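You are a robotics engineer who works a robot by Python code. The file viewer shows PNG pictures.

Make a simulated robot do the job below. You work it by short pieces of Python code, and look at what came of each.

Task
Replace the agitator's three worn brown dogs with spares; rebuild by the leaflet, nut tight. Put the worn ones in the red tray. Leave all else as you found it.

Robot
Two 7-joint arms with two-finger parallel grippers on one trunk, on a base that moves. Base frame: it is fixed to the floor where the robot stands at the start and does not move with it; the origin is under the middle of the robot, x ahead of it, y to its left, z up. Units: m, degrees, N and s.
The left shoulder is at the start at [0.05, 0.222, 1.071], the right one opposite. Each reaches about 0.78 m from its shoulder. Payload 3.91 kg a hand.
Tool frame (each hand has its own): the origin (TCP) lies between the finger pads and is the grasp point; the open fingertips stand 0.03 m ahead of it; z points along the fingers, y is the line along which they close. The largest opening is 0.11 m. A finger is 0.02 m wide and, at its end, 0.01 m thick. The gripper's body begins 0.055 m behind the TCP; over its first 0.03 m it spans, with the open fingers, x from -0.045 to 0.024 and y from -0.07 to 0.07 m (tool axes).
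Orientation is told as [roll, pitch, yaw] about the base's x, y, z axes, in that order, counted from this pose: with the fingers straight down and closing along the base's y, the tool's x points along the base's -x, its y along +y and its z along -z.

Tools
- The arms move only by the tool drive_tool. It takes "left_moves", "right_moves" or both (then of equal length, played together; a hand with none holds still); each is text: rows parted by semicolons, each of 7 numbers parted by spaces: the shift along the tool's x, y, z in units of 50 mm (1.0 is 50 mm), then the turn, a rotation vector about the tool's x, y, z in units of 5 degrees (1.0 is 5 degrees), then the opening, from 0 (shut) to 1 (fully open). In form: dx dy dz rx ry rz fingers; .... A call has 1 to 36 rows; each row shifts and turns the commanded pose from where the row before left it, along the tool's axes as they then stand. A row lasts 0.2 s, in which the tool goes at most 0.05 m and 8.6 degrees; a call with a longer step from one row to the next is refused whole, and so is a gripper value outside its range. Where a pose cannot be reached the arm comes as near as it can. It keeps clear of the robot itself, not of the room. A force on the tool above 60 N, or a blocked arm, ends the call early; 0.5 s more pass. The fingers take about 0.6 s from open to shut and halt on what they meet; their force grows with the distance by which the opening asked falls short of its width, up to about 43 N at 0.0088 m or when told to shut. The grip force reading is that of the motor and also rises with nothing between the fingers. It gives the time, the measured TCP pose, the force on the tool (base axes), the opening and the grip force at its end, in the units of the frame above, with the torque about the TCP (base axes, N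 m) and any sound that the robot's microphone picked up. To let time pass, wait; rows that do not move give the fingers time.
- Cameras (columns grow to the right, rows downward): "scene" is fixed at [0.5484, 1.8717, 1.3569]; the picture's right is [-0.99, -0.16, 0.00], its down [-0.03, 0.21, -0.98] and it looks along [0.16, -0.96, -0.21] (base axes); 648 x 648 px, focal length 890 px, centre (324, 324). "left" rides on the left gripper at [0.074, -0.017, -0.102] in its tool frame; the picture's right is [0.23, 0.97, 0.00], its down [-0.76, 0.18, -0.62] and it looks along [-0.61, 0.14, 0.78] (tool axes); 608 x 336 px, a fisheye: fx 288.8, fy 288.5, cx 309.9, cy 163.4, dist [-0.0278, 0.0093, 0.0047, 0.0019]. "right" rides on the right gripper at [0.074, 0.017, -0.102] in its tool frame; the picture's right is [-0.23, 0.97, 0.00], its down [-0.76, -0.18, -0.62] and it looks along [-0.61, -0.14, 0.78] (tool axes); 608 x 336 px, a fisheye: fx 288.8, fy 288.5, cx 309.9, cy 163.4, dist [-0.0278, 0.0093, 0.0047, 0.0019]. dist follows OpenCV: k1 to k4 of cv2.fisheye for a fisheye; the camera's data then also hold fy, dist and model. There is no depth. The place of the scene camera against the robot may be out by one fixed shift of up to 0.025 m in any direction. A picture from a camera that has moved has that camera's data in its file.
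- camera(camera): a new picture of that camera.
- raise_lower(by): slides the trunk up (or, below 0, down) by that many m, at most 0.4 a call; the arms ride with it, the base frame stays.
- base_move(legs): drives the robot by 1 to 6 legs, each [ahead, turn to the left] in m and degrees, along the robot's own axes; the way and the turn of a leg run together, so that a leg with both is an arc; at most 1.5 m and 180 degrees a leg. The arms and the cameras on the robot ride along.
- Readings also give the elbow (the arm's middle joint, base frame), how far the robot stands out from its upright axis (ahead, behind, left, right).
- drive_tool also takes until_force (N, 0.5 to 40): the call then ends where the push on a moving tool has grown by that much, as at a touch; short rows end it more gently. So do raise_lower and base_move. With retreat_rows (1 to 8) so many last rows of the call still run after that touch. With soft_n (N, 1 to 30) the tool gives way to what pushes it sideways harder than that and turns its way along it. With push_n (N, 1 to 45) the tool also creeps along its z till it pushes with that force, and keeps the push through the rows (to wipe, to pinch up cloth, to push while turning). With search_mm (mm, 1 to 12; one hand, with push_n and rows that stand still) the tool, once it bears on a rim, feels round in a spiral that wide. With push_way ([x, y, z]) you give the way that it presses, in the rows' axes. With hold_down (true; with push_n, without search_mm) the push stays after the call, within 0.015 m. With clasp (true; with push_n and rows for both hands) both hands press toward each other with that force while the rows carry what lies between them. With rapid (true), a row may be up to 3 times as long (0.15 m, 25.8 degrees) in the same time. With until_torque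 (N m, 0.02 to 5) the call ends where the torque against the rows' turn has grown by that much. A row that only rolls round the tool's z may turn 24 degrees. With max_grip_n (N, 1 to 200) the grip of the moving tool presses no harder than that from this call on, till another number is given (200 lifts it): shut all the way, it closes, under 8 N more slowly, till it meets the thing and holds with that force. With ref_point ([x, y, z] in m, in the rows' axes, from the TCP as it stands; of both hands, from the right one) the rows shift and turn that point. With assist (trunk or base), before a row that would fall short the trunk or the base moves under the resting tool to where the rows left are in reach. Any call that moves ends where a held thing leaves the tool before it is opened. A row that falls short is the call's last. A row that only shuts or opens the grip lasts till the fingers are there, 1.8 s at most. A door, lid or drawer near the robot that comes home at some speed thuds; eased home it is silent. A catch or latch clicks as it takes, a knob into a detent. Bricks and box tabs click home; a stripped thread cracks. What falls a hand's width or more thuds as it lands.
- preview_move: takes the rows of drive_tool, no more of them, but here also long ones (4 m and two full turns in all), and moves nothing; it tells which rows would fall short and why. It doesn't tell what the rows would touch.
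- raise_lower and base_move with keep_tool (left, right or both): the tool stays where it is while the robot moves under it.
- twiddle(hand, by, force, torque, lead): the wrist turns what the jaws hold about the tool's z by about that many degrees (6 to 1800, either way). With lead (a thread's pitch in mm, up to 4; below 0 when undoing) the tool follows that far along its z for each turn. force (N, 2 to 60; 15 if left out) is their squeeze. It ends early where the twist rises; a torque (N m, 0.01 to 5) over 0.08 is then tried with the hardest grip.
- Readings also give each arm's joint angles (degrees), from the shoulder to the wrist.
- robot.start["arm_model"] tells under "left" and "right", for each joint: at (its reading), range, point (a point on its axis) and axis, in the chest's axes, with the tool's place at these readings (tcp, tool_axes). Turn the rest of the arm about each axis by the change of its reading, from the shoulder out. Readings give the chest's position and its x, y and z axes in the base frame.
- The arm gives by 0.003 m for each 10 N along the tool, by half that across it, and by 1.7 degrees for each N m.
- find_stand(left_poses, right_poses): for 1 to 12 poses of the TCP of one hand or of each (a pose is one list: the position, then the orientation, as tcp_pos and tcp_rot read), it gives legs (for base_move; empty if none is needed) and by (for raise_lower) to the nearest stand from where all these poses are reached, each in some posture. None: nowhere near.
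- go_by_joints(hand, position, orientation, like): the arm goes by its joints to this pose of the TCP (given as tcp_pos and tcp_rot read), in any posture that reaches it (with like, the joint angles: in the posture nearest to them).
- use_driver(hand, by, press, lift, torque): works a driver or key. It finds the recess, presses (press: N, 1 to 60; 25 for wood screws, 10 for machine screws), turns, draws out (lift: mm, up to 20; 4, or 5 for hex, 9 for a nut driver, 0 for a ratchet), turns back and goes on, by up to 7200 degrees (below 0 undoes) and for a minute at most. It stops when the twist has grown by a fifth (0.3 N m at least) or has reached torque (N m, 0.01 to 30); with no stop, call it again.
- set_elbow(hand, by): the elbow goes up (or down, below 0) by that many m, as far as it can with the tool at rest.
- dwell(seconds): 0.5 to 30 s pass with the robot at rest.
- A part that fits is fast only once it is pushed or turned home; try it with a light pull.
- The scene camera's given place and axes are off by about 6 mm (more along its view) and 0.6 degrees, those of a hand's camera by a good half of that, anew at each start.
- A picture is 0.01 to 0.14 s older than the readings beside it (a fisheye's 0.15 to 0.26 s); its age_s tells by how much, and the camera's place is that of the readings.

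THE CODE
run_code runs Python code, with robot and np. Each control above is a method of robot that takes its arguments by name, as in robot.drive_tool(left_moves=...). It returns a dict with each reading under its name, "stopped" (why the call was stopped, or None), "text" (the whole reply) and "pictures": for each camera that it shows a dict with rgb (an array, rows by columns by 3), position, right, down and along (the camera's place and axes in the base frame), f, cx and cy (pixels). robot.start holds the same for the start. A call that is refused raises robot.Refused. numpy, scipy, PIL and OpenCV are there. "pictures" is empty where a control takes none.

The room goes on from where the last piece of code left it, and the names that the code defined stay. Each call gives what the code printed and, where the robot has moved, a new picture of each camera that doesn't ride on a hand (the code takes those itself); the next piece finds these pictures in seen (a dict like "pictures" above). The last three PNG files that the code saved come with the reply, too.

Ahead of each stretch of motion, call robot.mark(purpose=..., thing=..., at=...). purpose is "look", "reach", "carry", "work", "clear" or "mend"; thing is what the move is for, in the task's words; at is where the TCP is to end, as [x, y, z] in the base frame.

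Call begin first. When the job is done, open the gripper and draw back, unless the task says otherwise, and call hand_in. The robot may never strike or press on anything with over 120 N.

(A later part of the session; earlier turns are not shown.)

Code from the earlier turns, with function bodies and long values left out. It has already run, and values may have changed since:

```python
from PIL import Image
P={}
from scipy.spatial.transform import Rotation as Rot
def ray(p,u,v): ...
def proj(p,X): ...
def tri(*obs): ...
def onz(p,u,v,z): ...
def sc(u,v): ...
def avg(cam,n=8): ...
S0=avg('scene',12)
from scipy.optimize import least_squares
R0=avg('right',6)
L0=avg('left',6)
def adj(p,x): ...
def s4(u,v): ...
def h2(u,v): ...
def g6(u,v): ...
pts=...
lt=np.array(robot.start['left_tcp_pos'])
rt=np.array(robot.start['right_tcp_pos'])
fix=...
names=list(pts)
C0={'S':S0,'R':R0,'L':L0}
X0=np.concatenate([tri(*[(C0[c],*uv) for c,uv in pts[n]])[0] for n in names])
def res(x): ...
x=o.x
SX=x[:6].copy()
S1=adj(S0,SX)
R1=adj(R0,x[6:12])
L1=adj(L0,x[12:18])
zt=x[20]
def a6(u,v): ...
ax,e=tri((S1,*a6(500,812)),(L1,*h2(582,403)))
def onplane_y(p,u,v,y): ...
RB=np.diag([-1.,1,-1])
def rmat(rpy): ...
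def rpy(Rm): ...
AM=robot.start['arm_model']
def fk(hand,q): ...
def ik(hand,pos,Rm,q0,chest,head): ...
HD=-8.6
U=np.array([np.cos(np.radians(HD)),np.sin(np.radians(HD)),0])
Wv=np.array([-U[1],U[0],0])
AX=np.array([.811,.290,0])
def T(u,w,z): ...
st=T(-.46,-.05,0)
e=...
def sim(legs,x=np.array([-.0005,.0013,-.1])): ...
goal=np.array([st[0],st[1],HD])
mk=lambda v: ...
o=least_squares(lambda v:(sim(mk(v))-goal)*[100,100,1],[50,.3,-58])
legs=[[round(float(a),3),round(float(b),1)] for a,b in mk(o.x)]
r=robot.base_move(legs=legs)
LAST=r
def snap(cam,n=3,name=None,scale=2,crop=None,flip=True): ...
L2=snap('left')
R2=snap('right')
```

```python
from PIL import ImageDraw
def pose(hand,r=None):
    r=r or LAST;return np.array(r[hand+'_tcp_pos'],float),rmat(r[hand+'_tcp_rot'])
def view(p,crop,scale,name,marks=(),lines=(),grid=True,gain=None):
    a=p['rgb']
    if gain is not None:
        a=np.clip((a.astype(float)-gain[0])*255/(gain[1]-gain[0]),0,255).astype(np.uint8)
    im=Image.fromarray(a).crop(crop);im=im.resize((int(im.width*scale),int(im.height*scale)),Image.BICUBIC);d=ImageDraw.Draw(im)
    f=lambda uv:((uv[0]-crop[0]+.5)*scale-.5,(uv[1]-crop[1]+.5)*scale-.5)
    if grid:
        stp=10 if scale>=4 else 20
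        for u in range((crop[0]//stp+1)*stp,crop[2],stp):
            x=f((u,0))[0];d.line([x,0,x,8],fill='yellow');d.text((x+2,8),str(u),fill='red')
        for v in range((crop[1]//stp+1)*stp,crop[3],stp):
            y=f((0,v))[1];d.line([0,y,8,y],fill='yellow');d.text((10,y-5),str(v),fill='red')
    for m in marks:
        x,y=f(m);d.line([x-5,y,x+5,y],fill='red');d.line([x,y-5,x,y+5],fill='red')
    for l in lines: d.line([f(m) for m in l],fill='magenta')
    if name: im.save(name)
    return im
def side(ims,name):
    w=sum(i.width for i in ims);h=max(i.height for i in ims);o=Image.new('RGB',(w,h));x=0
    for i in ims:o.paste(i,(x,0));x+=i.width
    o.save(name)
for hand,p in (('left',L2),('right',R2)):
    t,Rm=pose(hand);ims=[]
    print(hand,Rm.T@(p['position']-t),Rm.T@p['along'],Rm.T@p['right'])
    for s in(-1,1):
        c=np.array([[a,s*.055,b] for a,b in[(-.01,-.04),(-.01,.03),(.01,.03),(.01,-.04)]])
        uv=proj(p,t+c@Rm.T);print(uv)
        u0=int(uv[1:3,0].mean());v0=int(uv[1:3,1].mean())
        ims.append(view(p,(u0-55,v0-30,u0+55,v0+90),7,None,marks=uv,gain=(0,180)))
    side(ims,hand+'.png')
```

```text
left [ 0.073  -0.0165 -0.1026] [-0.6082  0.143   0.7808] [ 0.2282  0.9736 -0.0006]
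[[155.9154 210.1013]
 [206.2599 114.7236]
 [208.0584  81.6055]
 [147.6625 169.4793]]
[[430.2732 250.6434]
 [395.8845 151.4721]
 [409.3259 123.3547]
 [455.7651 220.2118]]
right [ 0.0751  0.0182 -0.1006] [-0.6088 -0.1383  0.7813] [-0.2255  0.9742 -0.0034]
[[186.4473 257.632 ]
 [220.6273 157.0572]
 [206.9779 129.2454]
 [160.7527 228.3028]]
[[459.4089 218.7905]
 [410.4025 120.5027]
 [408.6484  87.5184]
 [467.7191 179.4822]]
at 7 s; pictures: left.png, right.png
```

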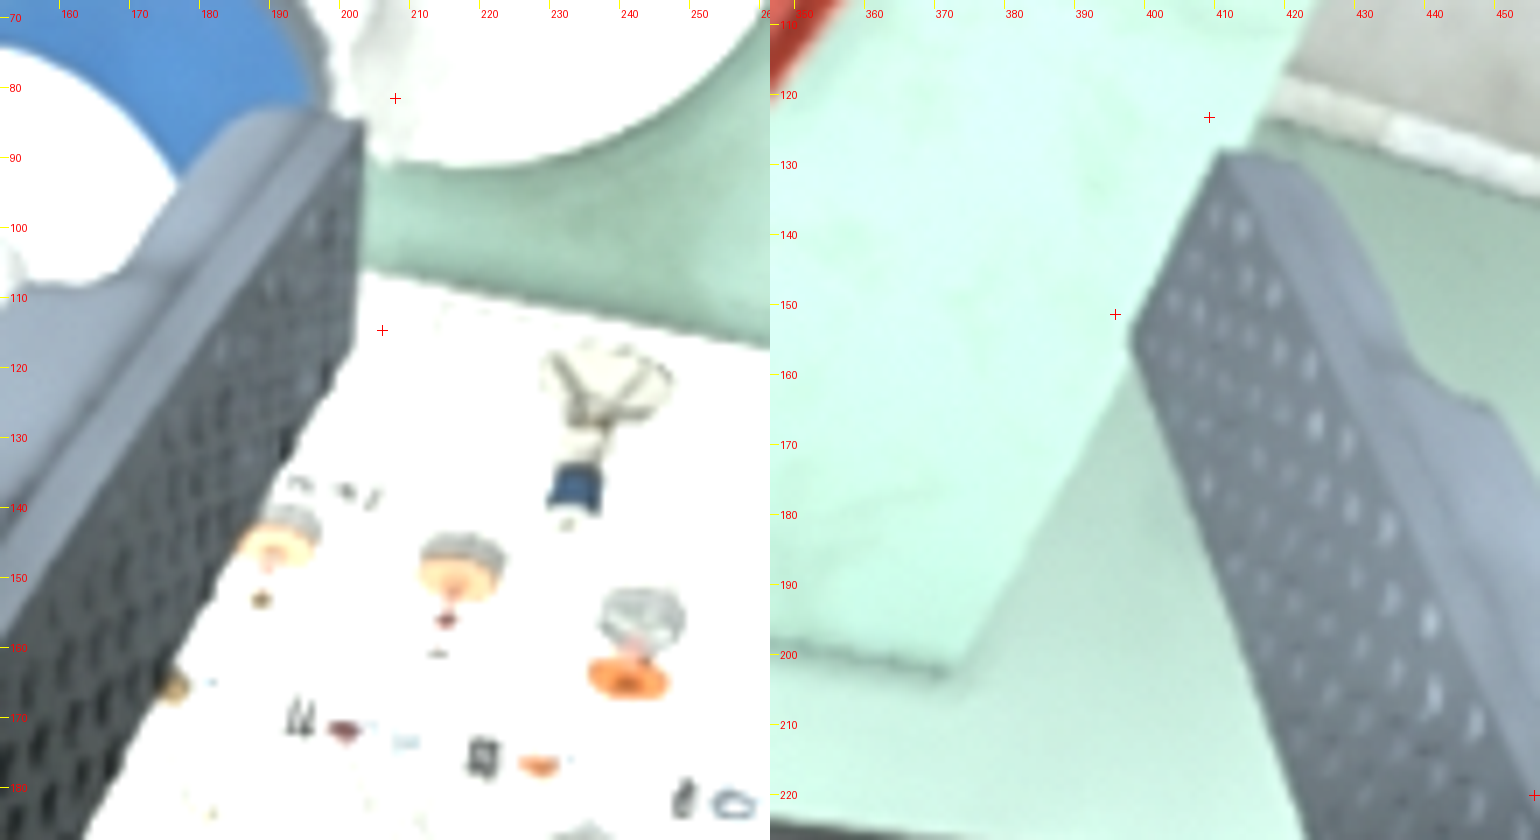

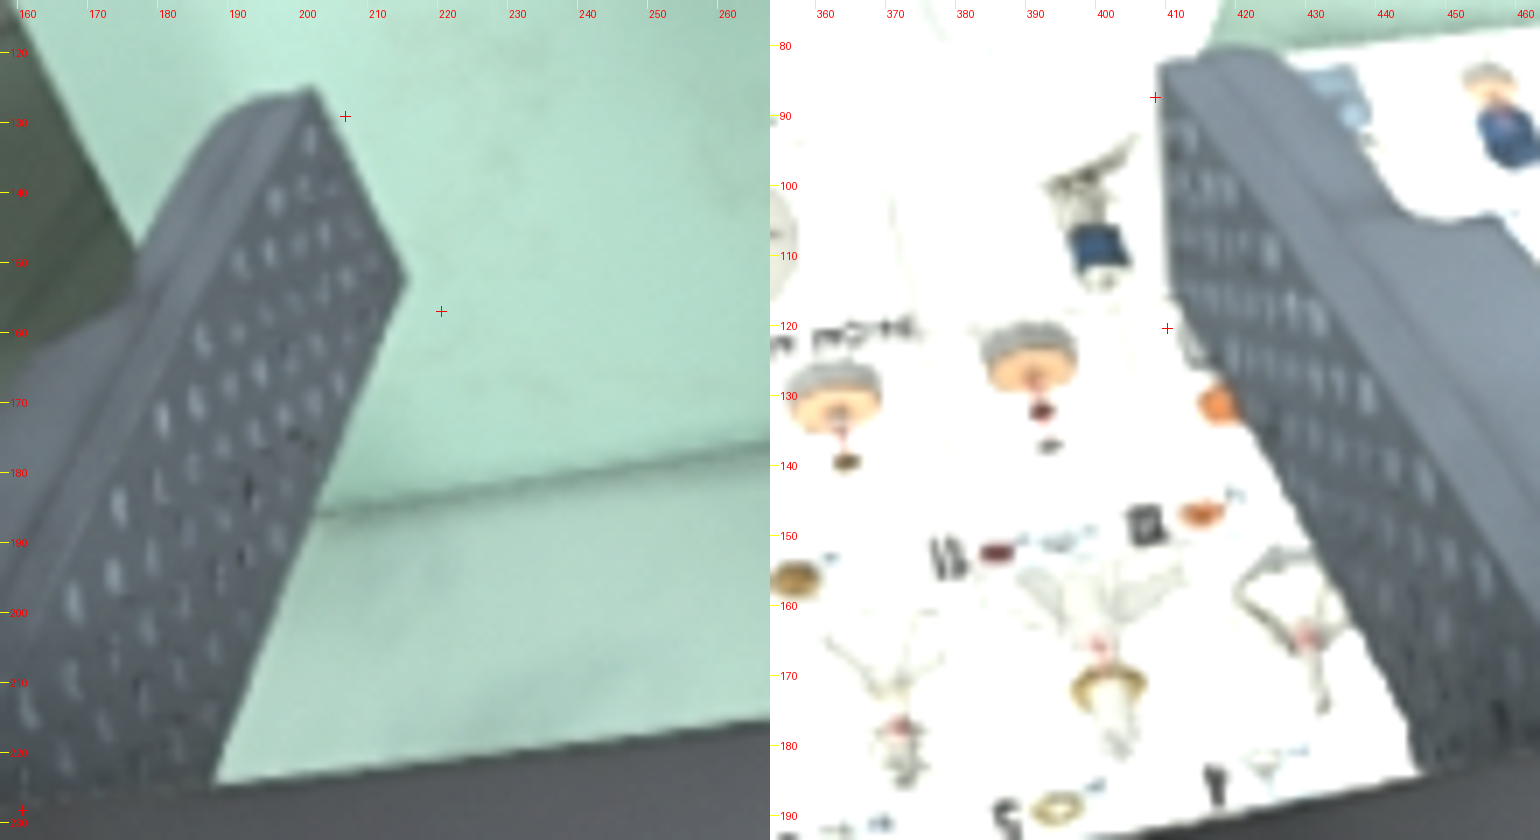

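```python
r=robot.camera(camera='left');print(r.keys());print(r['text'])
for hand,p in (('left',L2),('right',R2)):
    t,Rm=pose(hand,r) if hand+'_tcp_pos' in r else pose(hand)
    print(hand,Rm.T@(p['position']-t),Rm.T@p['along'],Rm.T@p['right'])
    t,Rm=pose(hand,robot.start);p=P[hand]
    print(hand,Rm.T@(p['position']-t),Rm.T@p['along'],Rm.T@p['right'])
view(R2,(110,0,330,130),7,'a.png');view(R2,(330,0,550,140),7,'b.png');view(L2,(40,0,380,230),4.5,'c.png')
```

```text
dict_keys(['stopped', 'text', 'taken', 'pictures'])
taken
left [ 0.073  -0.0165 -0.1026] [-0.6082  0.143   0.7808] [ 0.2282  0.9736 -0.0006]
left [ 0.0743 -0.0162 -0.1018] [-0.607   0.1405  0.7822] [ 0.2251  0.9743 -0.0002]
right [ 0.0751  0.0182 -0.1006] [-0.6088 -0.1383  0.7813] [-0.2255  0.9742 -0.0034]
right [ 0.0746  0.0159 -0.1004] [-0.6066 -0.1387  0.7829] [-0.2255  0.9742 -0.002 ]
at 7 s; pictures: a.png, b.png, c.png
```

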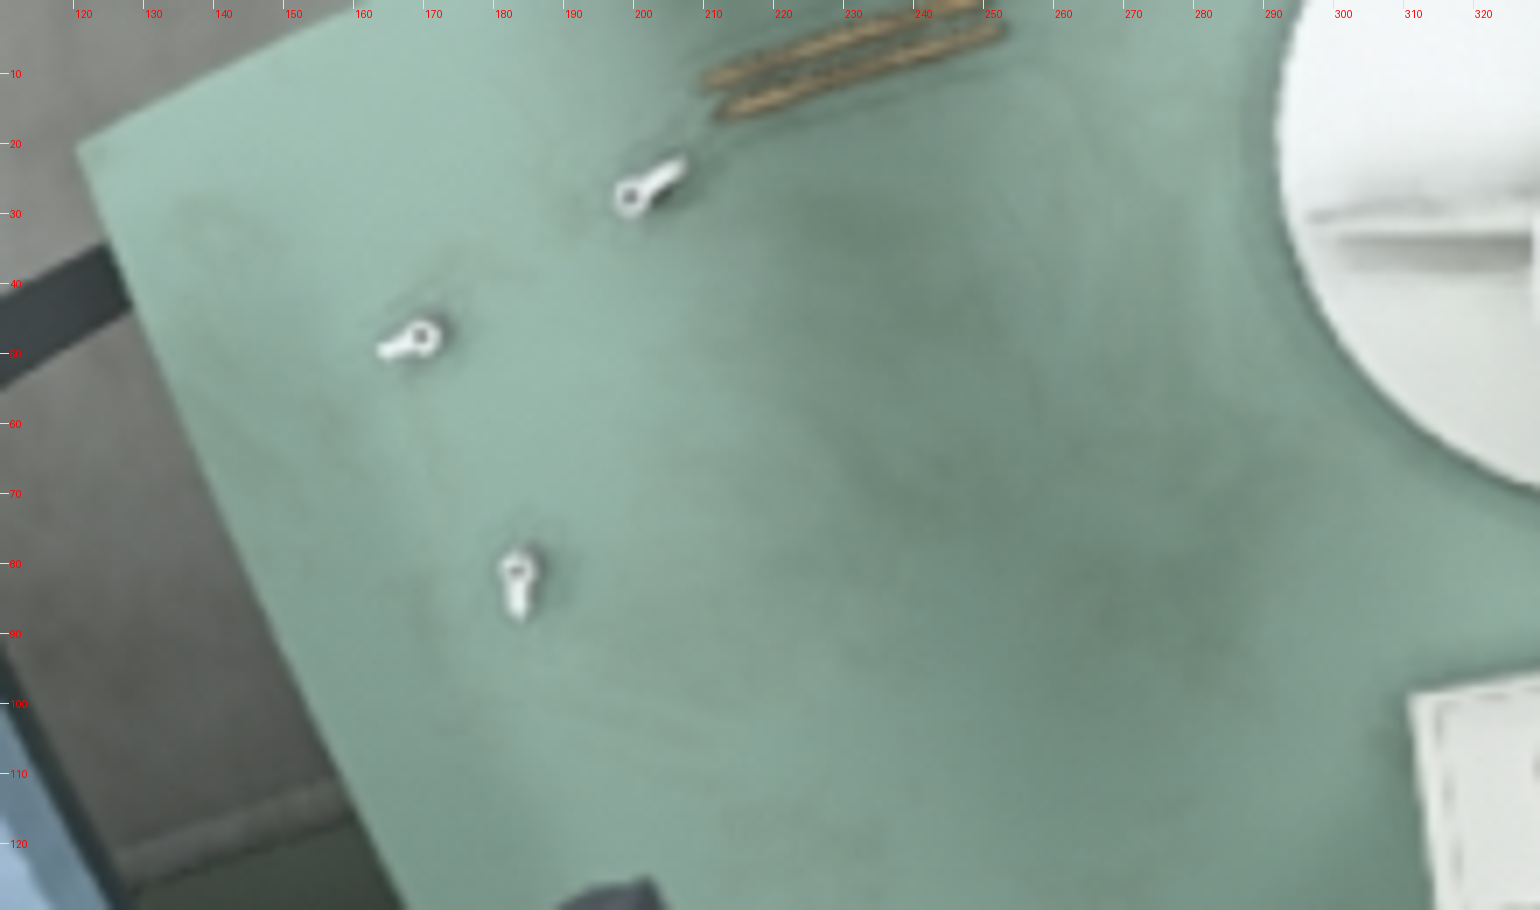

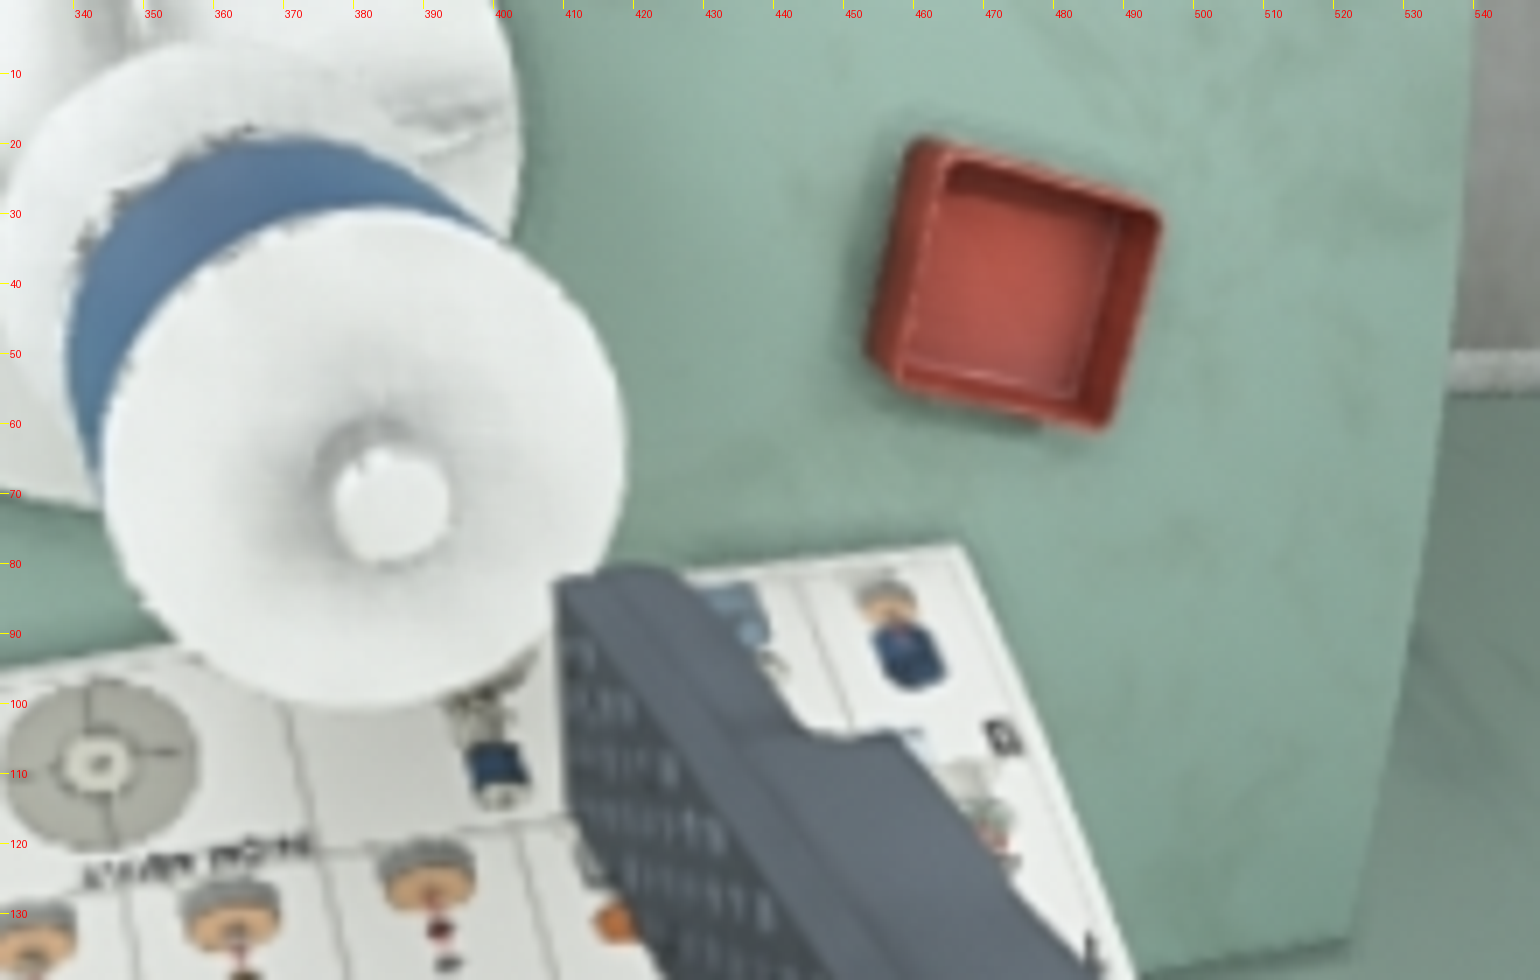

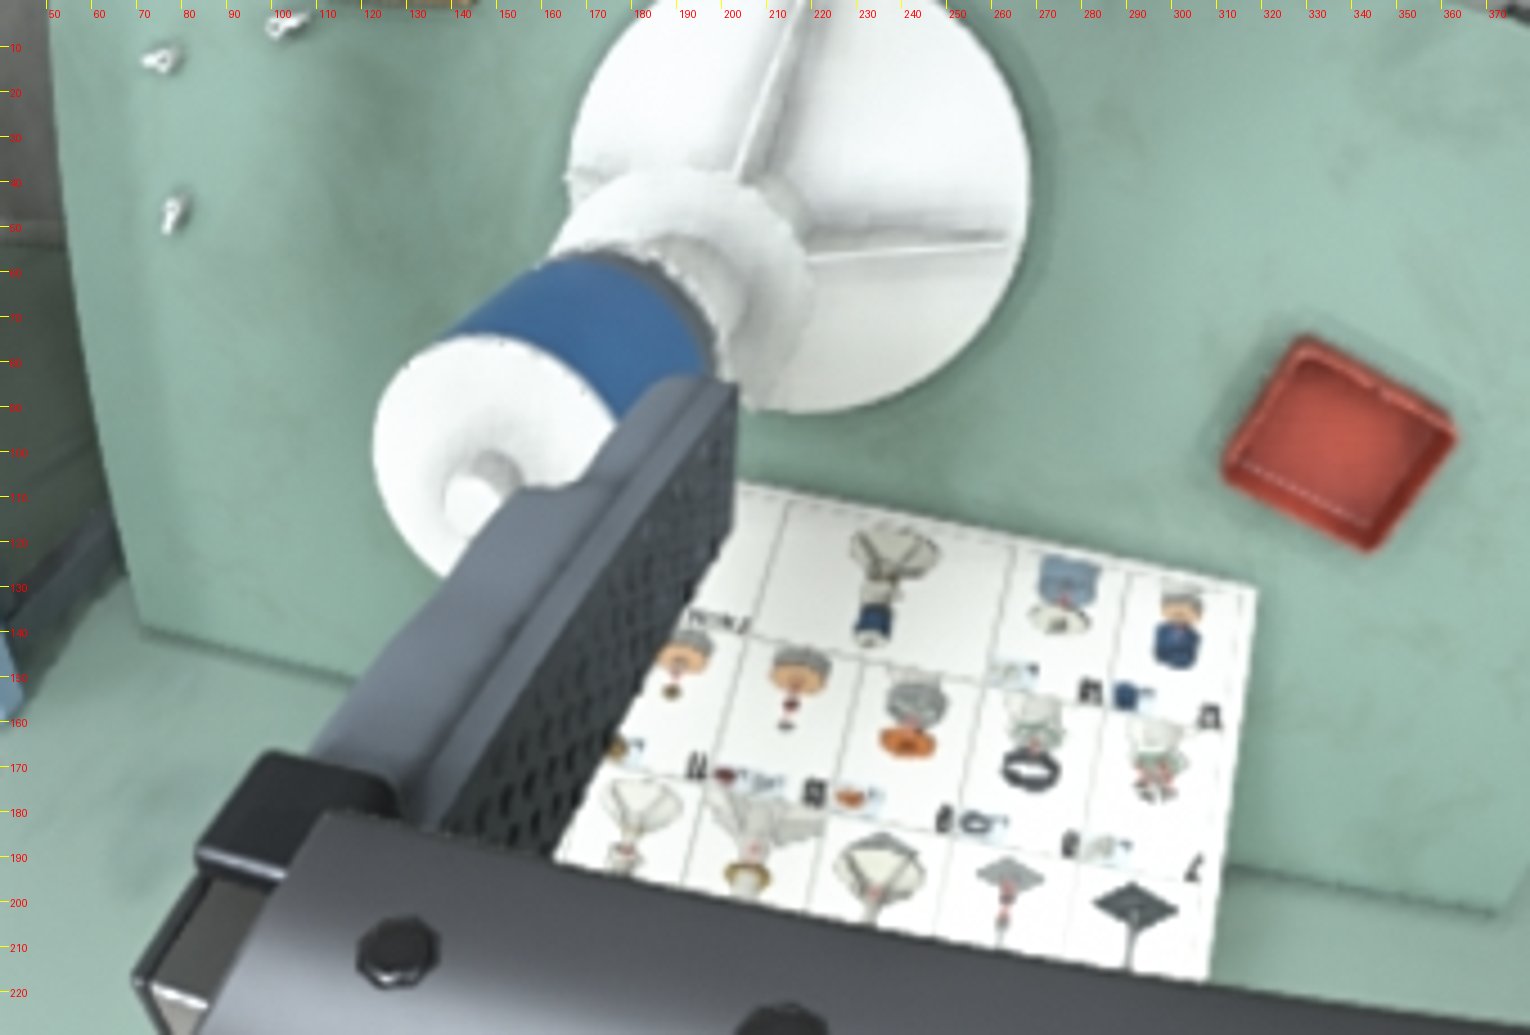

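```python
print(np.linalg.norm(L0['position']-R0['position']),np.linalg.norm(L2['position']-R2['position']))
print(L2['position'],R2['position'],L0['position'],R0['position'])
def camR(p): 
    M=np.array([p['right'],p['down'],p['along']]).T;u,_,v=np.linalg.svd(M);return u@v
print(Rot.from_matrix((camR(L0).T@camR(R0)).T@(camR(L2).T@camR(R2))).as_rotvec(degrees=True))
print(camR(L0).T@(R0['position']-L0['position']),camR(L2).T@(R2['position']-L2['position']))
def uvf(crop,s): return lambda u,v:(crop[0]+(u+.5)/s-.5,crop[1]+(v+.5)/s-.5)
a=uvf((110,0),7);b=uvf((330,0),7);c=uvf((40,0),4.5)
OBS={ # name: [(picture,cam,uv)]
'corner':[(S0,'S',s4(1638,542)),(R0,'right',h2(503,161)),(L0,'left',h2(252,132)),(R2,'right',a(76,148))],
'corner2':[(R0,'right',h2(1168,172)),(L2,'left',h2(912,75))],
'A':[(R2,'right',a(630,196)),(L2,'left',c(280,28))],
'B':[(R2,'right',a(421,336)),(L2,'left',c(163,61))],
'C':[(R2,'right',a(517,570)),(L2,'left',c(175,207))],
'leafc':[(S0,'S',s4(830,692)),(R0,'right',h2(812,359)),(L0,'left',h2(478,403)),(R2,'right',a(1407,696))],
'leafc2':[(S0,'S',s4(449,1024)),(R2,'right',b(962,542)),(L2,'left',c(1256,588))],
'knob':[(S0,'S',a6(506,97)),(R2,'right',b(391,504)),(L2,'left',c(475,506))],
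'far1':[(R2,'right',b(1348,938)),(L2,'left',c(1497,910))],
'l_cup':[(R2,'right',b(498,770)),(L2,'left',c(874,622))],
'l_13':[(R2,'right',b(908,655)),(L2,'left',c(1177,645))],
'l_red':[(R2,'right',b(440,930)),(L2,'left',c(791,705))],
}
FING={'left':[((.01,-1),(203.3,84.7)),((-.01,-1),(201.8,116.8)),((.01,1),(410.7,128.0)),((-.01,1),(397.8,155.3))],
'right':[((.01,-1),(202.3,125.0)),((-.01,-1),(216.0,152.3)),((.01,1),(408.9,82.5)),((-.01,1),(410.8,115.3))]}
def nomcam(hand):
    s=-1 if hand=='left' else 1
    rt=np.array([-s*.2255,.9742,0]);al=np.array([-.6077,-s*.1405,.7815]);al/=np.linalg.norm(al);rt-=al*(al@rt);rt/=np.linalg.norm(rt)
    q={k:L0[k] for k in('f','fy','cx','cy','dist','model')};q.update(position=np.array([.074,s*.017,-.102]),right=rt,down=np.cross(al,rt),along=al);return q
def adjc(p,x):  # correction in the camera's own axes
    q=dict(p);M=camR(p);M2=M@Rot.from_rotvec(np.radians(x[3:6])).as_matrix()
    q['position']=np.array(p['position'])+M@x[:3];q['right'],q['down'],q['along']=M2.T;return q
CAL={'left':np.zeros(6),'right':np.zeros(6)}
def bundle(OBS,verbose=True):
    global SX
    names=list(OBS);pics={}
    for n in names:
        for p,cn,uv in OBS[n]:
            if cn!='S':pics.setdefault(id(p),len(pics))
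    X0=np.concatenate([tri(*[(p,*uv) for p,cn,uv in OBS[n]])[0] for n in names]);k=21+6*len(pics)
    def res(x):
        cal={'left':x[6:12],'right':x[12:18]};r=[];cache={}
        for i,n in enumerate(names):
            for p,cn,uv in OBS[n]:
                if id(p) not in cache:
                    cache[id(p)]=adj(p,x[:6]) if cn=='S' else adjc(p,cal[cn]+x[21+6*pics[id(p)]:27+6*pics[id(p)]])
                r+=list((proj(cache[id(p)],x[k+3*i:k+3+3*i])-uv)/.5)
        for h in FING:
            q=adjc(nomcam(h),cal[h])
            for (fx,s),uv in FING[h]: r+=list((proj(q,[fx*(1+x[18]*100),s*(.055+x[19]),.03+x[20]])-uv)/.4)
        for X,uv in fix: r+=list((proj(adj(S0,x[:6]),X)-uv)/1.)
        r+=list(x[:3]/.015)+list(x[3:6]/.4)+list(x[6:9]/.002)+list(x[9:12]/.3)+list(x[12:15]/.002)+list(x[15:18]/.3)+list(x[18:21]/[.0005,.0005,.0007])
        for j in range(len(pics)): r+=list(x[21+6*j:24+6*j]/.0004)+list(x[24+6*j:27+6*j]/.08)
        return np.array(r)
    o=least_squares(res,np.r_[np.zeros(k),X0],loss='soft_l1',x_scale='jac');x=o.x
    SX=x[:6].copy();CAL['left']=x[6:12].copy();CAL['right']=x[12:18].copy()
    if verbose: print(x[:18].reshape(3,6),x[18:21]);print(o.fun.round(1))
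    return {n:x[k+3*i:k+3+3*i] for i,n in enumerate(names)}
PT=bundle(OBS)
for n in PT:print(n,PT[n])
```

```text
0.24949997995991904 0.24665591418005772
[0.6292 0.4909 1.3689] [0.6664 0.2472 1.377 ] [0.2566 0.2139 1.369 ] [ 0.327  -0.0253  1.3778]
[-0.1588 -0.1111  0.0247]
[-0.249   0.0157  0.0026] [-0.2462  0.0149  0.002 ]
[[ 0.01   -0.0157  0.0051 -0.0547  0.3633  0.2437]
 [ 0.0013 -0.0004  0.0012 -0.0145  0.0343 -0.2029]
 [ 0.0031  0.0009  0.0008 -0.0143 -0.0991 -0.248 ]] [-0.0003  0.0014 -0.0004]
[ 0.1  0.3 -0.6  0.5  0.6  0.6 -0.4 -0.8  0.5 -0.5 -0.3  0.3  0.4  0.5 -0.2 -0.7  0.1  0.1 -0.1 -0.2 -0.  -0.   0.   0.   0.1 -0.1  0.1  0.1 -0.2
 -1.   0.4  0.3 -0.2 -0.2 -0.7 -0.1  0.6 -0.1  0.3  0.5  0.5  0.5 -0.5 -0.3 -0.3 -0.5  0.   0.6 -0.2 -0.4  0.   0.5 -0.  -0.   0.   0.   0.   0.1
 -0.  -0.1 -0.1  0.2  0.2  0.9  0.6 -0.6 -0.6 -0.4  0.4 -0.3 -0.6 -0.2  0.2  0.4 -0.1  0.   0.7 -0.2 -0.2  0.  -0.8 -0.6 -0.7 -0.2  0.7 -1.   0.3
 -0.1  0.9  0.6  0.7 -0.2  0.6 -0.   0.1 -0.7  1.6  0.5  0.4 -0.  -0.3 -0.8 -0.5  2.7 -0.5 -0.1  0.1 -0.1 -0.2  0.1 -0.4  0.  -0.   0.1  0.1  0.3
  0.   0.3  0.1  0.1  0.1 -0.1 -0.2 -0.1  0.  -0.2 -0.2 -0.4  0.4]
corner [ 0.5538 -0.2249  0.7184]
corner2 [0.722  0.8587 0.7115]
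A [ 0.6882 -0.0317  0.7262]
B [ 0.6939 -0.1233  0.7347]
C [ 0.7899 -0.1418  0.7265]
leafc [0.9661 0.14   0.7258]
leafc2 [1.0297 0.5549 0.7248]
knob [0.804  0.2913 1.0696]
far1 [1.2822 0.7618 0.7272]
l_cup [1.0318 0.3426 0.7889]
l_13 [1.0479 0.5105 0.7642]
l_red [1.0557 0.305  0.8366]
at 7 s; pictures: none, as the robot has not moved
```

```python
from scipy.spatial.transform import Slerp
HD=-8.0
CMD={h:[*pose(h),1.0] for h in('left','right')}
def Y(yaw,roll=0,pitch=0): return rmat([roll,pitch,yaw])
def plan(hand,wps,v=.035,w=7.,acc=.012,rad=.03,n=None,start=None):
    p,Rm,g=start or CMD[hand];K=[(np.array(p),Rm,g)]
    for wp in wps:
        p2=np.array(wp[0],float) if wp[0] is not None else K[-1][0]
        R2_=wp[1] if len(wp)>1 and wp[1] is not None else K[-1][1]
        g2=wp[2]/.11 if len(wp)>2 and wp[2] is not None else K[-1][2]
        K.append((p2,R2_,min(g2,1.)))
    Ls=[max(np.linalg.norm(b[0]-a[0]),np.degrees(Rot.from_matrix(a[1].T@b[1]).magnitude())*v/w,1e-5) for a,b in zip(K,K[1:])]
    s=np.r_[0,np.cumsum(Ls)];PP=np.array([k[0] for k in K]);sl=Slerp(s,Rot.from_matrix([k[1] for k in K]))
    lin=lambda x:np.array([np.interp(x,s,PP[:,i]) for i in range(3)])
    def at(x):
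        for i in range(1,len(s)-1):
            r=min(rad,Ls[i-1]/2,Ls[i]/2)
            if abs(x-s[i])<r:
                t=(x-s[i]+r)/2/r;return (1-t)**2*lin(s[i]-r)+2*t*(1-t)*PP[i]+t*t*lin(s[i]+r)
        return lin(x)
    N=n or 1
    while True:
        sp=np.array([min(v,acc*(i+.7),acc*(N-i-.3)) for i in range(N)])
        if sp.sum()>=s[-1]-1e-9:break
        N+=1
    xs=np.minimum(np.cumsum(sp)*s[-1]/sp.sum(),s[-1])
    return [(at(x),sl(x).as_matrix(),float(np.interp(x,s,[k[2] for k in K]))) for x in xs]
def torows(hand,ps,start=None):
    p,Rm,g=start or CMD[hand];out=[]
    for p2,R2_,g2 in ps:
        d=Rm.T@(p2-p)/.05;rv=Rot.from_matrix(Rm.T@R2_).as_rotvec(degrees=True)/5
        out.append(' '.join('%.5f'%a for a in [*d,*rv,g2]));p,Rm=p2,R2_
    return '; '.join(out)
LOG=[]
def report(r,hands):
    for h in hands:
        p,Rm=pose(h,r)
        print(h,'pos',p,'rot',r[h+'_tcp_rot'],'err mm',((p-CMD[h][0])*1000).round(1),'F',r[h+'_contact_force'],'M',r[h+'_moment'],'w',r[h+'_gripper_width'],'g',r[h+'_grasp_force'],'q',r[h+'_joint angles'])
    known=set(robot.start.keys())
    ex=[l for l in r['text'].split('\n') if l.split(':')[0] not in known]
    print('t',r['time'],'stopped',r['stopped'],'chest',r['chest position'],ex)
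def run(pl,**kw):
    global LAST
    N=max(len(v) for v in pl.values())
    pl={h:v+[v[-1]]*(N-len(v)) for h,v in pl.items()}
    for i in range(0,N,36):
        r=robot.drive_tool(**{h+'_moves':torows(h,v[i:i+36]) for h,v in pl.items()},**kw);LAST=r
        for h,v in pl.items():
            CMD[h]=list(v[i:i+36][-1])
        if r['stopped']:break
    report(r,pl)
    for h in pl:
        p,Rm=pose(h,r);LOG.append((h,CMD[h][0].copy(),CMD[h][1].copy(),p,Rm,r['stopped']))
        if r['stopped'] or 'push_n' in kw or 'soft_n' in kw: CMD[h][0]=p;CMD[h][1]=Rm if 'soft_n' in kw else CMD[h][1]
    return r
def go(hand,wps,kw={},**pk): return run({hand:plan(hand,wps,**pk)},**kw)
def prev(hand,wps,**pk):
    ps=plan(hand,wps,**pk);ps=ps[:36]
    r=robot.preview_move(**{hand+'_moves':torows(hand,ps)});print(hand,len(ps),r['text'])
def grip(hand,w,n=1,**kw):
    p,Rm,g=CMD[hand];return run({hand:[(p,Rm,w/.11)]*n},**kw)
def mark(pu,th,at): robot.mark(purpose=pu,thing=th,at=[round(float(a),4) for a in at])
AX=np.array([.804,.2913,0])
prev('right',[(T(0,0,1.13),Y(HD),.05),(T(0,0,1.084),),(T(0,0,1.13),),(T(0,-.25,1.1),),(T(.1,-.25,.78),)])
prev('left',[(T(0,0,1.15),Y(HD)),(T(0,0,1.04),),(T(0,0,1.15),),(T(-.08,.25,1.1),),(T(-.08,.25,.78),)],v=.048)
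prev('left',[(T(0,.0,1.0),Y(HD)),(T(0.07,.31,1.0),),(T(.07,.31,.76),)],v=.048)
```

```text
right 27 every row is in reach
left 26 left hand would fall short: row 4, 5, 6, 7 (row 4: joint 2, 6 at its end (1 is at the shoulder); short by 0.034 m and 0.0 degrees; another posture of the arm reaches the last pose; with assist the robot looks for a place from which the rows are in reach)
left 23 left hand would fall short: row 6, 7, 8, 9 (row 6: joint 2 at its end (1 is at the shoulder); short by 0.013 m and 0.0 degrees; another posture of the arm reaches the last pose; with assist the robot looks for a place from which the rows are in reach)
at 7 s; pictures: scene
```

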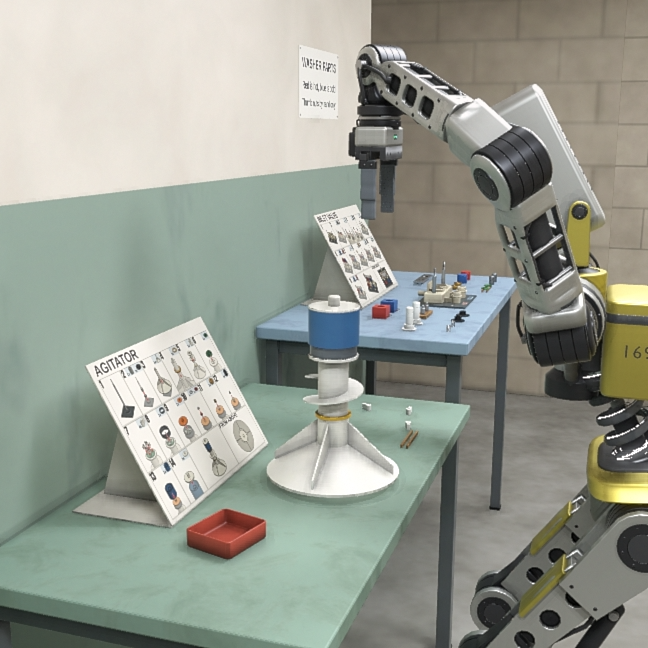

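```python
mark('reach','lid',T(0,0,1.13))
go('right',[(T(0,0,1.16),Y(HD),.06),(T(0,0,1.13),)])
def cam(hand,n=4):
    p=avg(hand,n);q=adjc(p,CAL[hand]);q['raw']=p;q['cmd']=[np.array(a) for a in CMD[hand]];q['read']=pose(hand);q['hand']=hand
    t,Rm=CMD[hand][:2];print('cam in cmd tool',(Rm.T@(p['position']-t)*1000).round(1),'rot',Rot.from_matrix(camR(nomcam(hand)).T@Rm.T@camR(p)).as_rotvec(degrees=True).round(2))
    return q
def circ(c,r,n=72):
    a=np.linspace(0,2*np.pi,n);return np.array(c)+r*np.c_[np.cos(a),np.sin(a),0*a]
R3=cam('right')
view(R3,(150,0,470,240),4,'a.png',lines=[proj(R3,circ(T(0,0,1.0696),.0105)),proj(R3,circ(T(0,0,1.05),.047))])
view(R3,(0,0,608,336),2.5,'b.png')
```

```text
right pos [0.8041 0.2919 1.1294] rot [-0.1, 0.1, -7.5] err mm [ 0.1  0.6 -0.6] F [0.3, -0.3, -0.2] M [-0.02, 0.01, 0.04] w 0.0601 g 0.0 q [134.1, -6.0, -116.3, 52.3, 141.9, -97.0, 50.9]
t 9.2 stopped None chest [0.3469, 0.3135, 1.0712] ["right joints allow a turn about the tool's z of: [130.0, -230.0]"]
cam in cmd tool [  75.1   18.  -100.6] rot [ 0.05  0.09 -0.28]
at 9 s; pictures: scene, a.png, b.png
```

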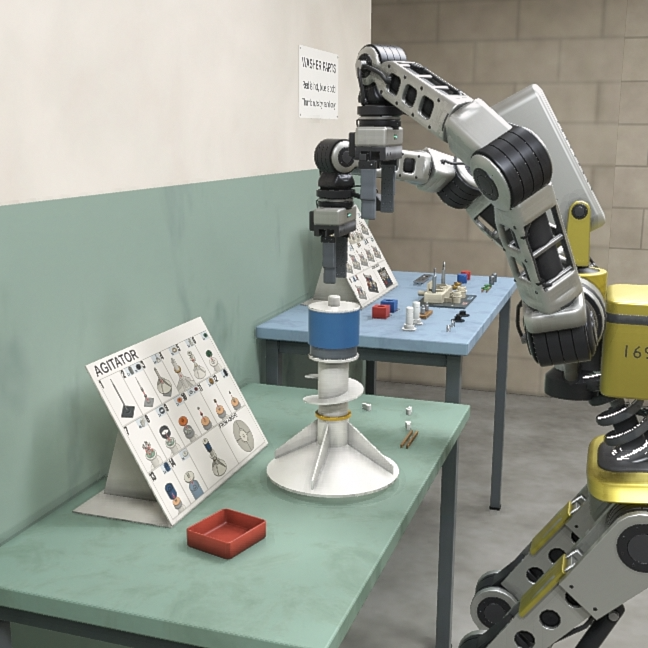

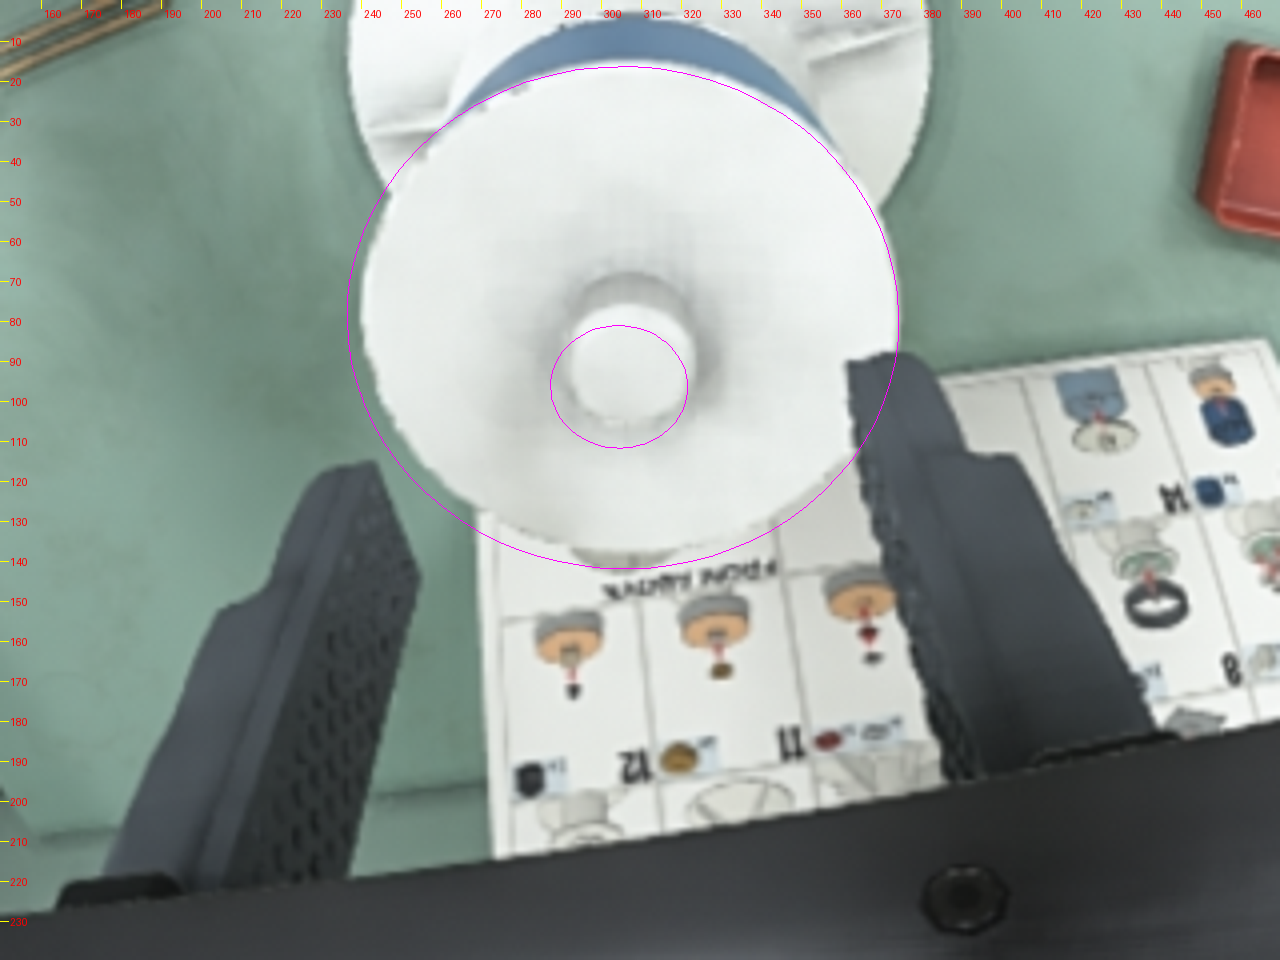

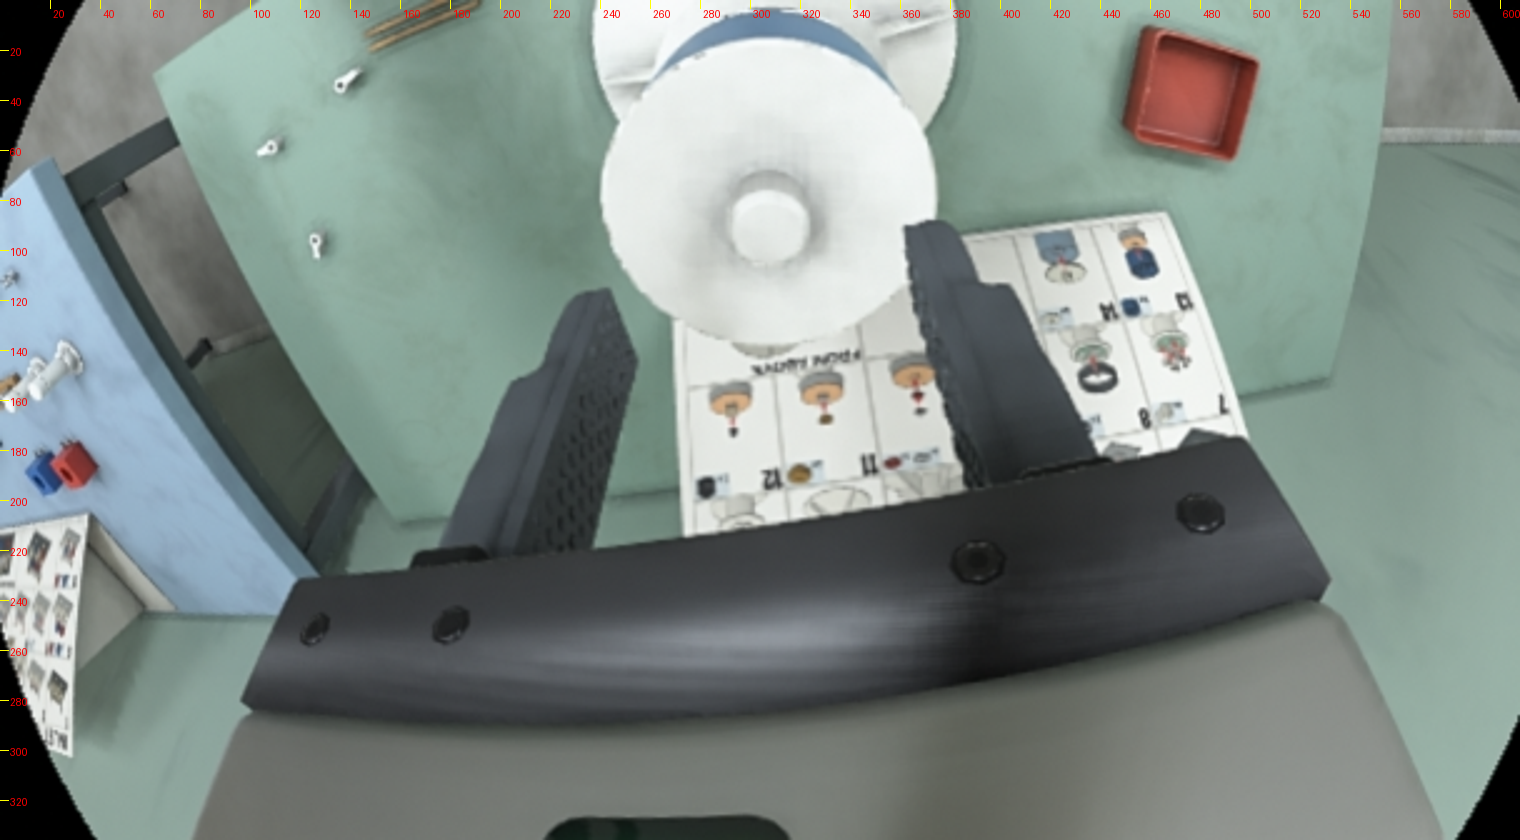

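```python
d=uvf((0,0),2.5);e=uvf((150,0),4)
r3=R3['raw']
OBS['knob'].append((r3,'right',e(630,363)))
OBS['corner'].append((r3,'right',d(153,75)))
OBS['A'].append((r3,'right',d(342,86)));OBS['B'].append((r3,'right',d(271,147)));OBS['C'].append((r3,'right',d(316,240)))
OBS['leafc2'].append((r3,'right',e(1266,339)));OBS['l_13'].append((r3,'right',e(1228,422)));OBS['l_red'].append((r3,'right',e(869,632)));OBS['far1'].append((r3,'right',d(1331,378)))
PT=bundle(OBS)
for n in PT:print(n,PT[n])
def fitcirc(obs,x0,fixz=None):
    # obs: list of (picture, list of uv on the circle)
    def f(x):
        r=[]
        for p,uvs in obs:
            for uv in uvs:
                z=x[2] if fixz is None else fixz
                r.append((np.linalg.norm(onz(p,*uv,z)[:2]-x[:2])-x[3])*1000)
        if fixz is not None:r.append((x[2]-fixz)*1000)
        return r
    o=least_squares(f,x0,x_scale=.001);return o.x,o.fun.round(1)
R3=adjc(r3,CAL['right'])
print(fitcirc([(R3,[e(361,310),e(420,455),e(540,532),e(700,545),e(800,500),e(898,310),e(868,200)]),(adjc(R2,CAL['right']),[b(102,465),b(145,600),b(360,708),b(560,615) ,b(626,440),b(570,298)]),(adjc(L2,CAL['left']),[c(372,450),c(400,530),c(445,578),c(385,390)])],[.804,.291,1.05,.047]))
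```

```text
[[ 0.0086 -0.0102  0.0079  0.0675  0.6568  0.3266]
 [ 0.0006  0.0002  0.0015  0.2466  0.2602 -0.0737]
 [ 0.003   0.0019  0.0008  0.322  -0.0651 -0.2996]] [-0.0003  0.0013 -0.0004]
[-0.1  0.6 -0.7  0.6  0.1  0.6  0.9 -0.4 -2.4 -0.4  0.6 -0.6 -0.4  0.4  0.5  1.1  0.1 -0.6 -0.3 -0.2  0.2  0.4  0.3 -0.2 -0.4 -0.1 -0.1  0.1  0.1
  0.2 -0.1 -0.1  0.2 -0.1 -0.1  0.2 -0.3 -0.9  0.8  0.3 -0.3 -0.1 -1.5  0.2 -0.3 -0.2  1.3 -0.7  1.1  0.5  1.3 -0.7  0.5 -0.4 -0.4  1.4 -0.6 -0.3
  0.1  0.4  0.3 -0.1 -0.2 -0.5  0.1  0.7 -0.8  0.2 -0.  -0.1  0.7 -0.1 -0.3 -0.7  0.1 -0.4  0.3  1.  -0.2  0.4 -0.1  1.3  0.7 -0.8 -0.3 -0.5  0.8
 -0.6 -0.5 -0.4  0.1  0.5 -0.2  0.1  0.4 -0.3 -0.6  0.1 -0.6 -1.  -0.6 -0.6  0.6 -0.7  0.5  0.2  1.6  0.8  0.3  0.1  0.7  0.8  0.9 -0.2  1.5  0.9
  0.4  1.1 -0.2 -1.  -0.5  2.6 -0.6 -0.2  0.1 -0.1 -0.2 -0.  -0.5 -0.1 -0.   0.1  0.2 -0.1 -0.1  0.4 -0.4  0.4  0.1  0.1 -0.2 -0.3  4.  -0.7  0.
 -0.2 -0.1  0.2 -0.3  0.2  0.1  0.2  1.4]
corner [ 0.5522 -0.2255  0.714 ]
corner2 [0.7201 0.8653 0.7066]
A [ 0.6867 -0.0366  0.7123]
B [ 0.6924 -0.1309  0.719 ]
C [ 0.79   -0.149   0.7115]
leafc [0.9652 0.1413 0.7205]
leafc2 [1.0289 0.5572 0.7197]
knob [0.8034 0.2929 1.0669]
far1 [1.2837 0.7669 0.7203]
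l_cup [1.0316 0.3447 0.7831]
l_13 [1.0487 0.5136 0.7567]
l_red [1.0557 0.3067 0.83  ]
(array([0.8012, 0.2928, 1.0534, 0.0456]), array([-1.6, -2.7, -3.3, -1.4, -0.7, -0.1, -0.2,  1.5,  1.5,  1.9,  0.9,  0.4, -0.3,  1. ,  1. ,  1.7,  0.2]))
at 9 s; pictures: none, as the robot has not moved
```

```python
def tcp_from_cam(p,hand):
    nc=nomcam(hand);Rm=camR(p)@camR(nc).T;return np.array(p['position'])-Rm@nc['position'],Rm
CMD['right'][0],CMD['right'][1]=tcp_from_cam(r3,'right');print(CMD['right'][0],rpy(CMD['right'][1]))
AX=np.array([.8034,.2929,0])
mark('reach','lid',T(0,0,1.083))
go('right',[(T(0,0,1.10),Y(HD),.045),(T(0,0,1.083),None,.04)],v=.02)
grip('right',0,max_grip_n=30)
R4=cam('right')
view(R4,(150,0,470,240),4,'a.png',lines=[proj(R4,circ(T(0,0,1.067),.0105)),proj(R4,circ(T(0,0,1.049),.046))])
mark('work','lid',T(0,0,1.10))
go('right',[(T(0,0,1.10),)],v=.006,kw=dict(until_force=25))
```

```text
[0.803  0.2927 1.1285] [-0.0907  0.0731 -7.7304]
right pos [0.8055 0.2934 1.0858] rot [0.2, -0.1, -8.2] err mm [2.1 0.5 2.8] F [0.0, -0.8, -0.1] M [-0.02, -0.02, -0.01] w 0.0402 g 0.2 q [131.5, -3.3, -116.4, 61.2, 139.2, -89.4, 54.8]
t 10.8 stopped None chest [0.3469, 0.3136, 1.0712] ["right joints allow a turn about the tool's z of: [130.0, -240.0]"]
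right pos [0.8054 0.2931 1.0857] rot [0.2, -0.1, -8.2] err mm [2.  0.2 2.7] F [-0.4, -0.6, -0.4] M [0.02, -0.01, 0.01] w 0.0205 g 27.7 q [131.5, -3.3, -116.4, 61.3, 139.2, -89.5, 54.8]
t 11.7 stopped None chest [0.3469, 0.3134, 1.0712] ['left_mean force: [-0.02, 0.26, 0.09]', 'right_mean force: [0.06, -0.34, 0.07]', "right joints allow a turn about the tool's z of: [130.0, -240.0]"]
cam in cmd tool [  73.7   17.6 -103.1] rot [0.06 0.03 0.41]
right pos [0.8044 0.2925 1.1028] rot [0.2, -0.1, -8.2] err mm [ 1.  -0.4  2.8] F [0.2, -0.6, -1.2] M [-0.01, 0.0, -0.01] w 0.0205 g 27.1 q [132.1, -3.9, -115.3, 58.2, 139.4, -92.4, 54.0]
t 12.8 stopped None chest [0.3469, 0.3135, 1.0712] ["right joints allow a turn about the tool's z of: [130.0, -230.0]"]
at 13 s; pictures: scene, a.png
```

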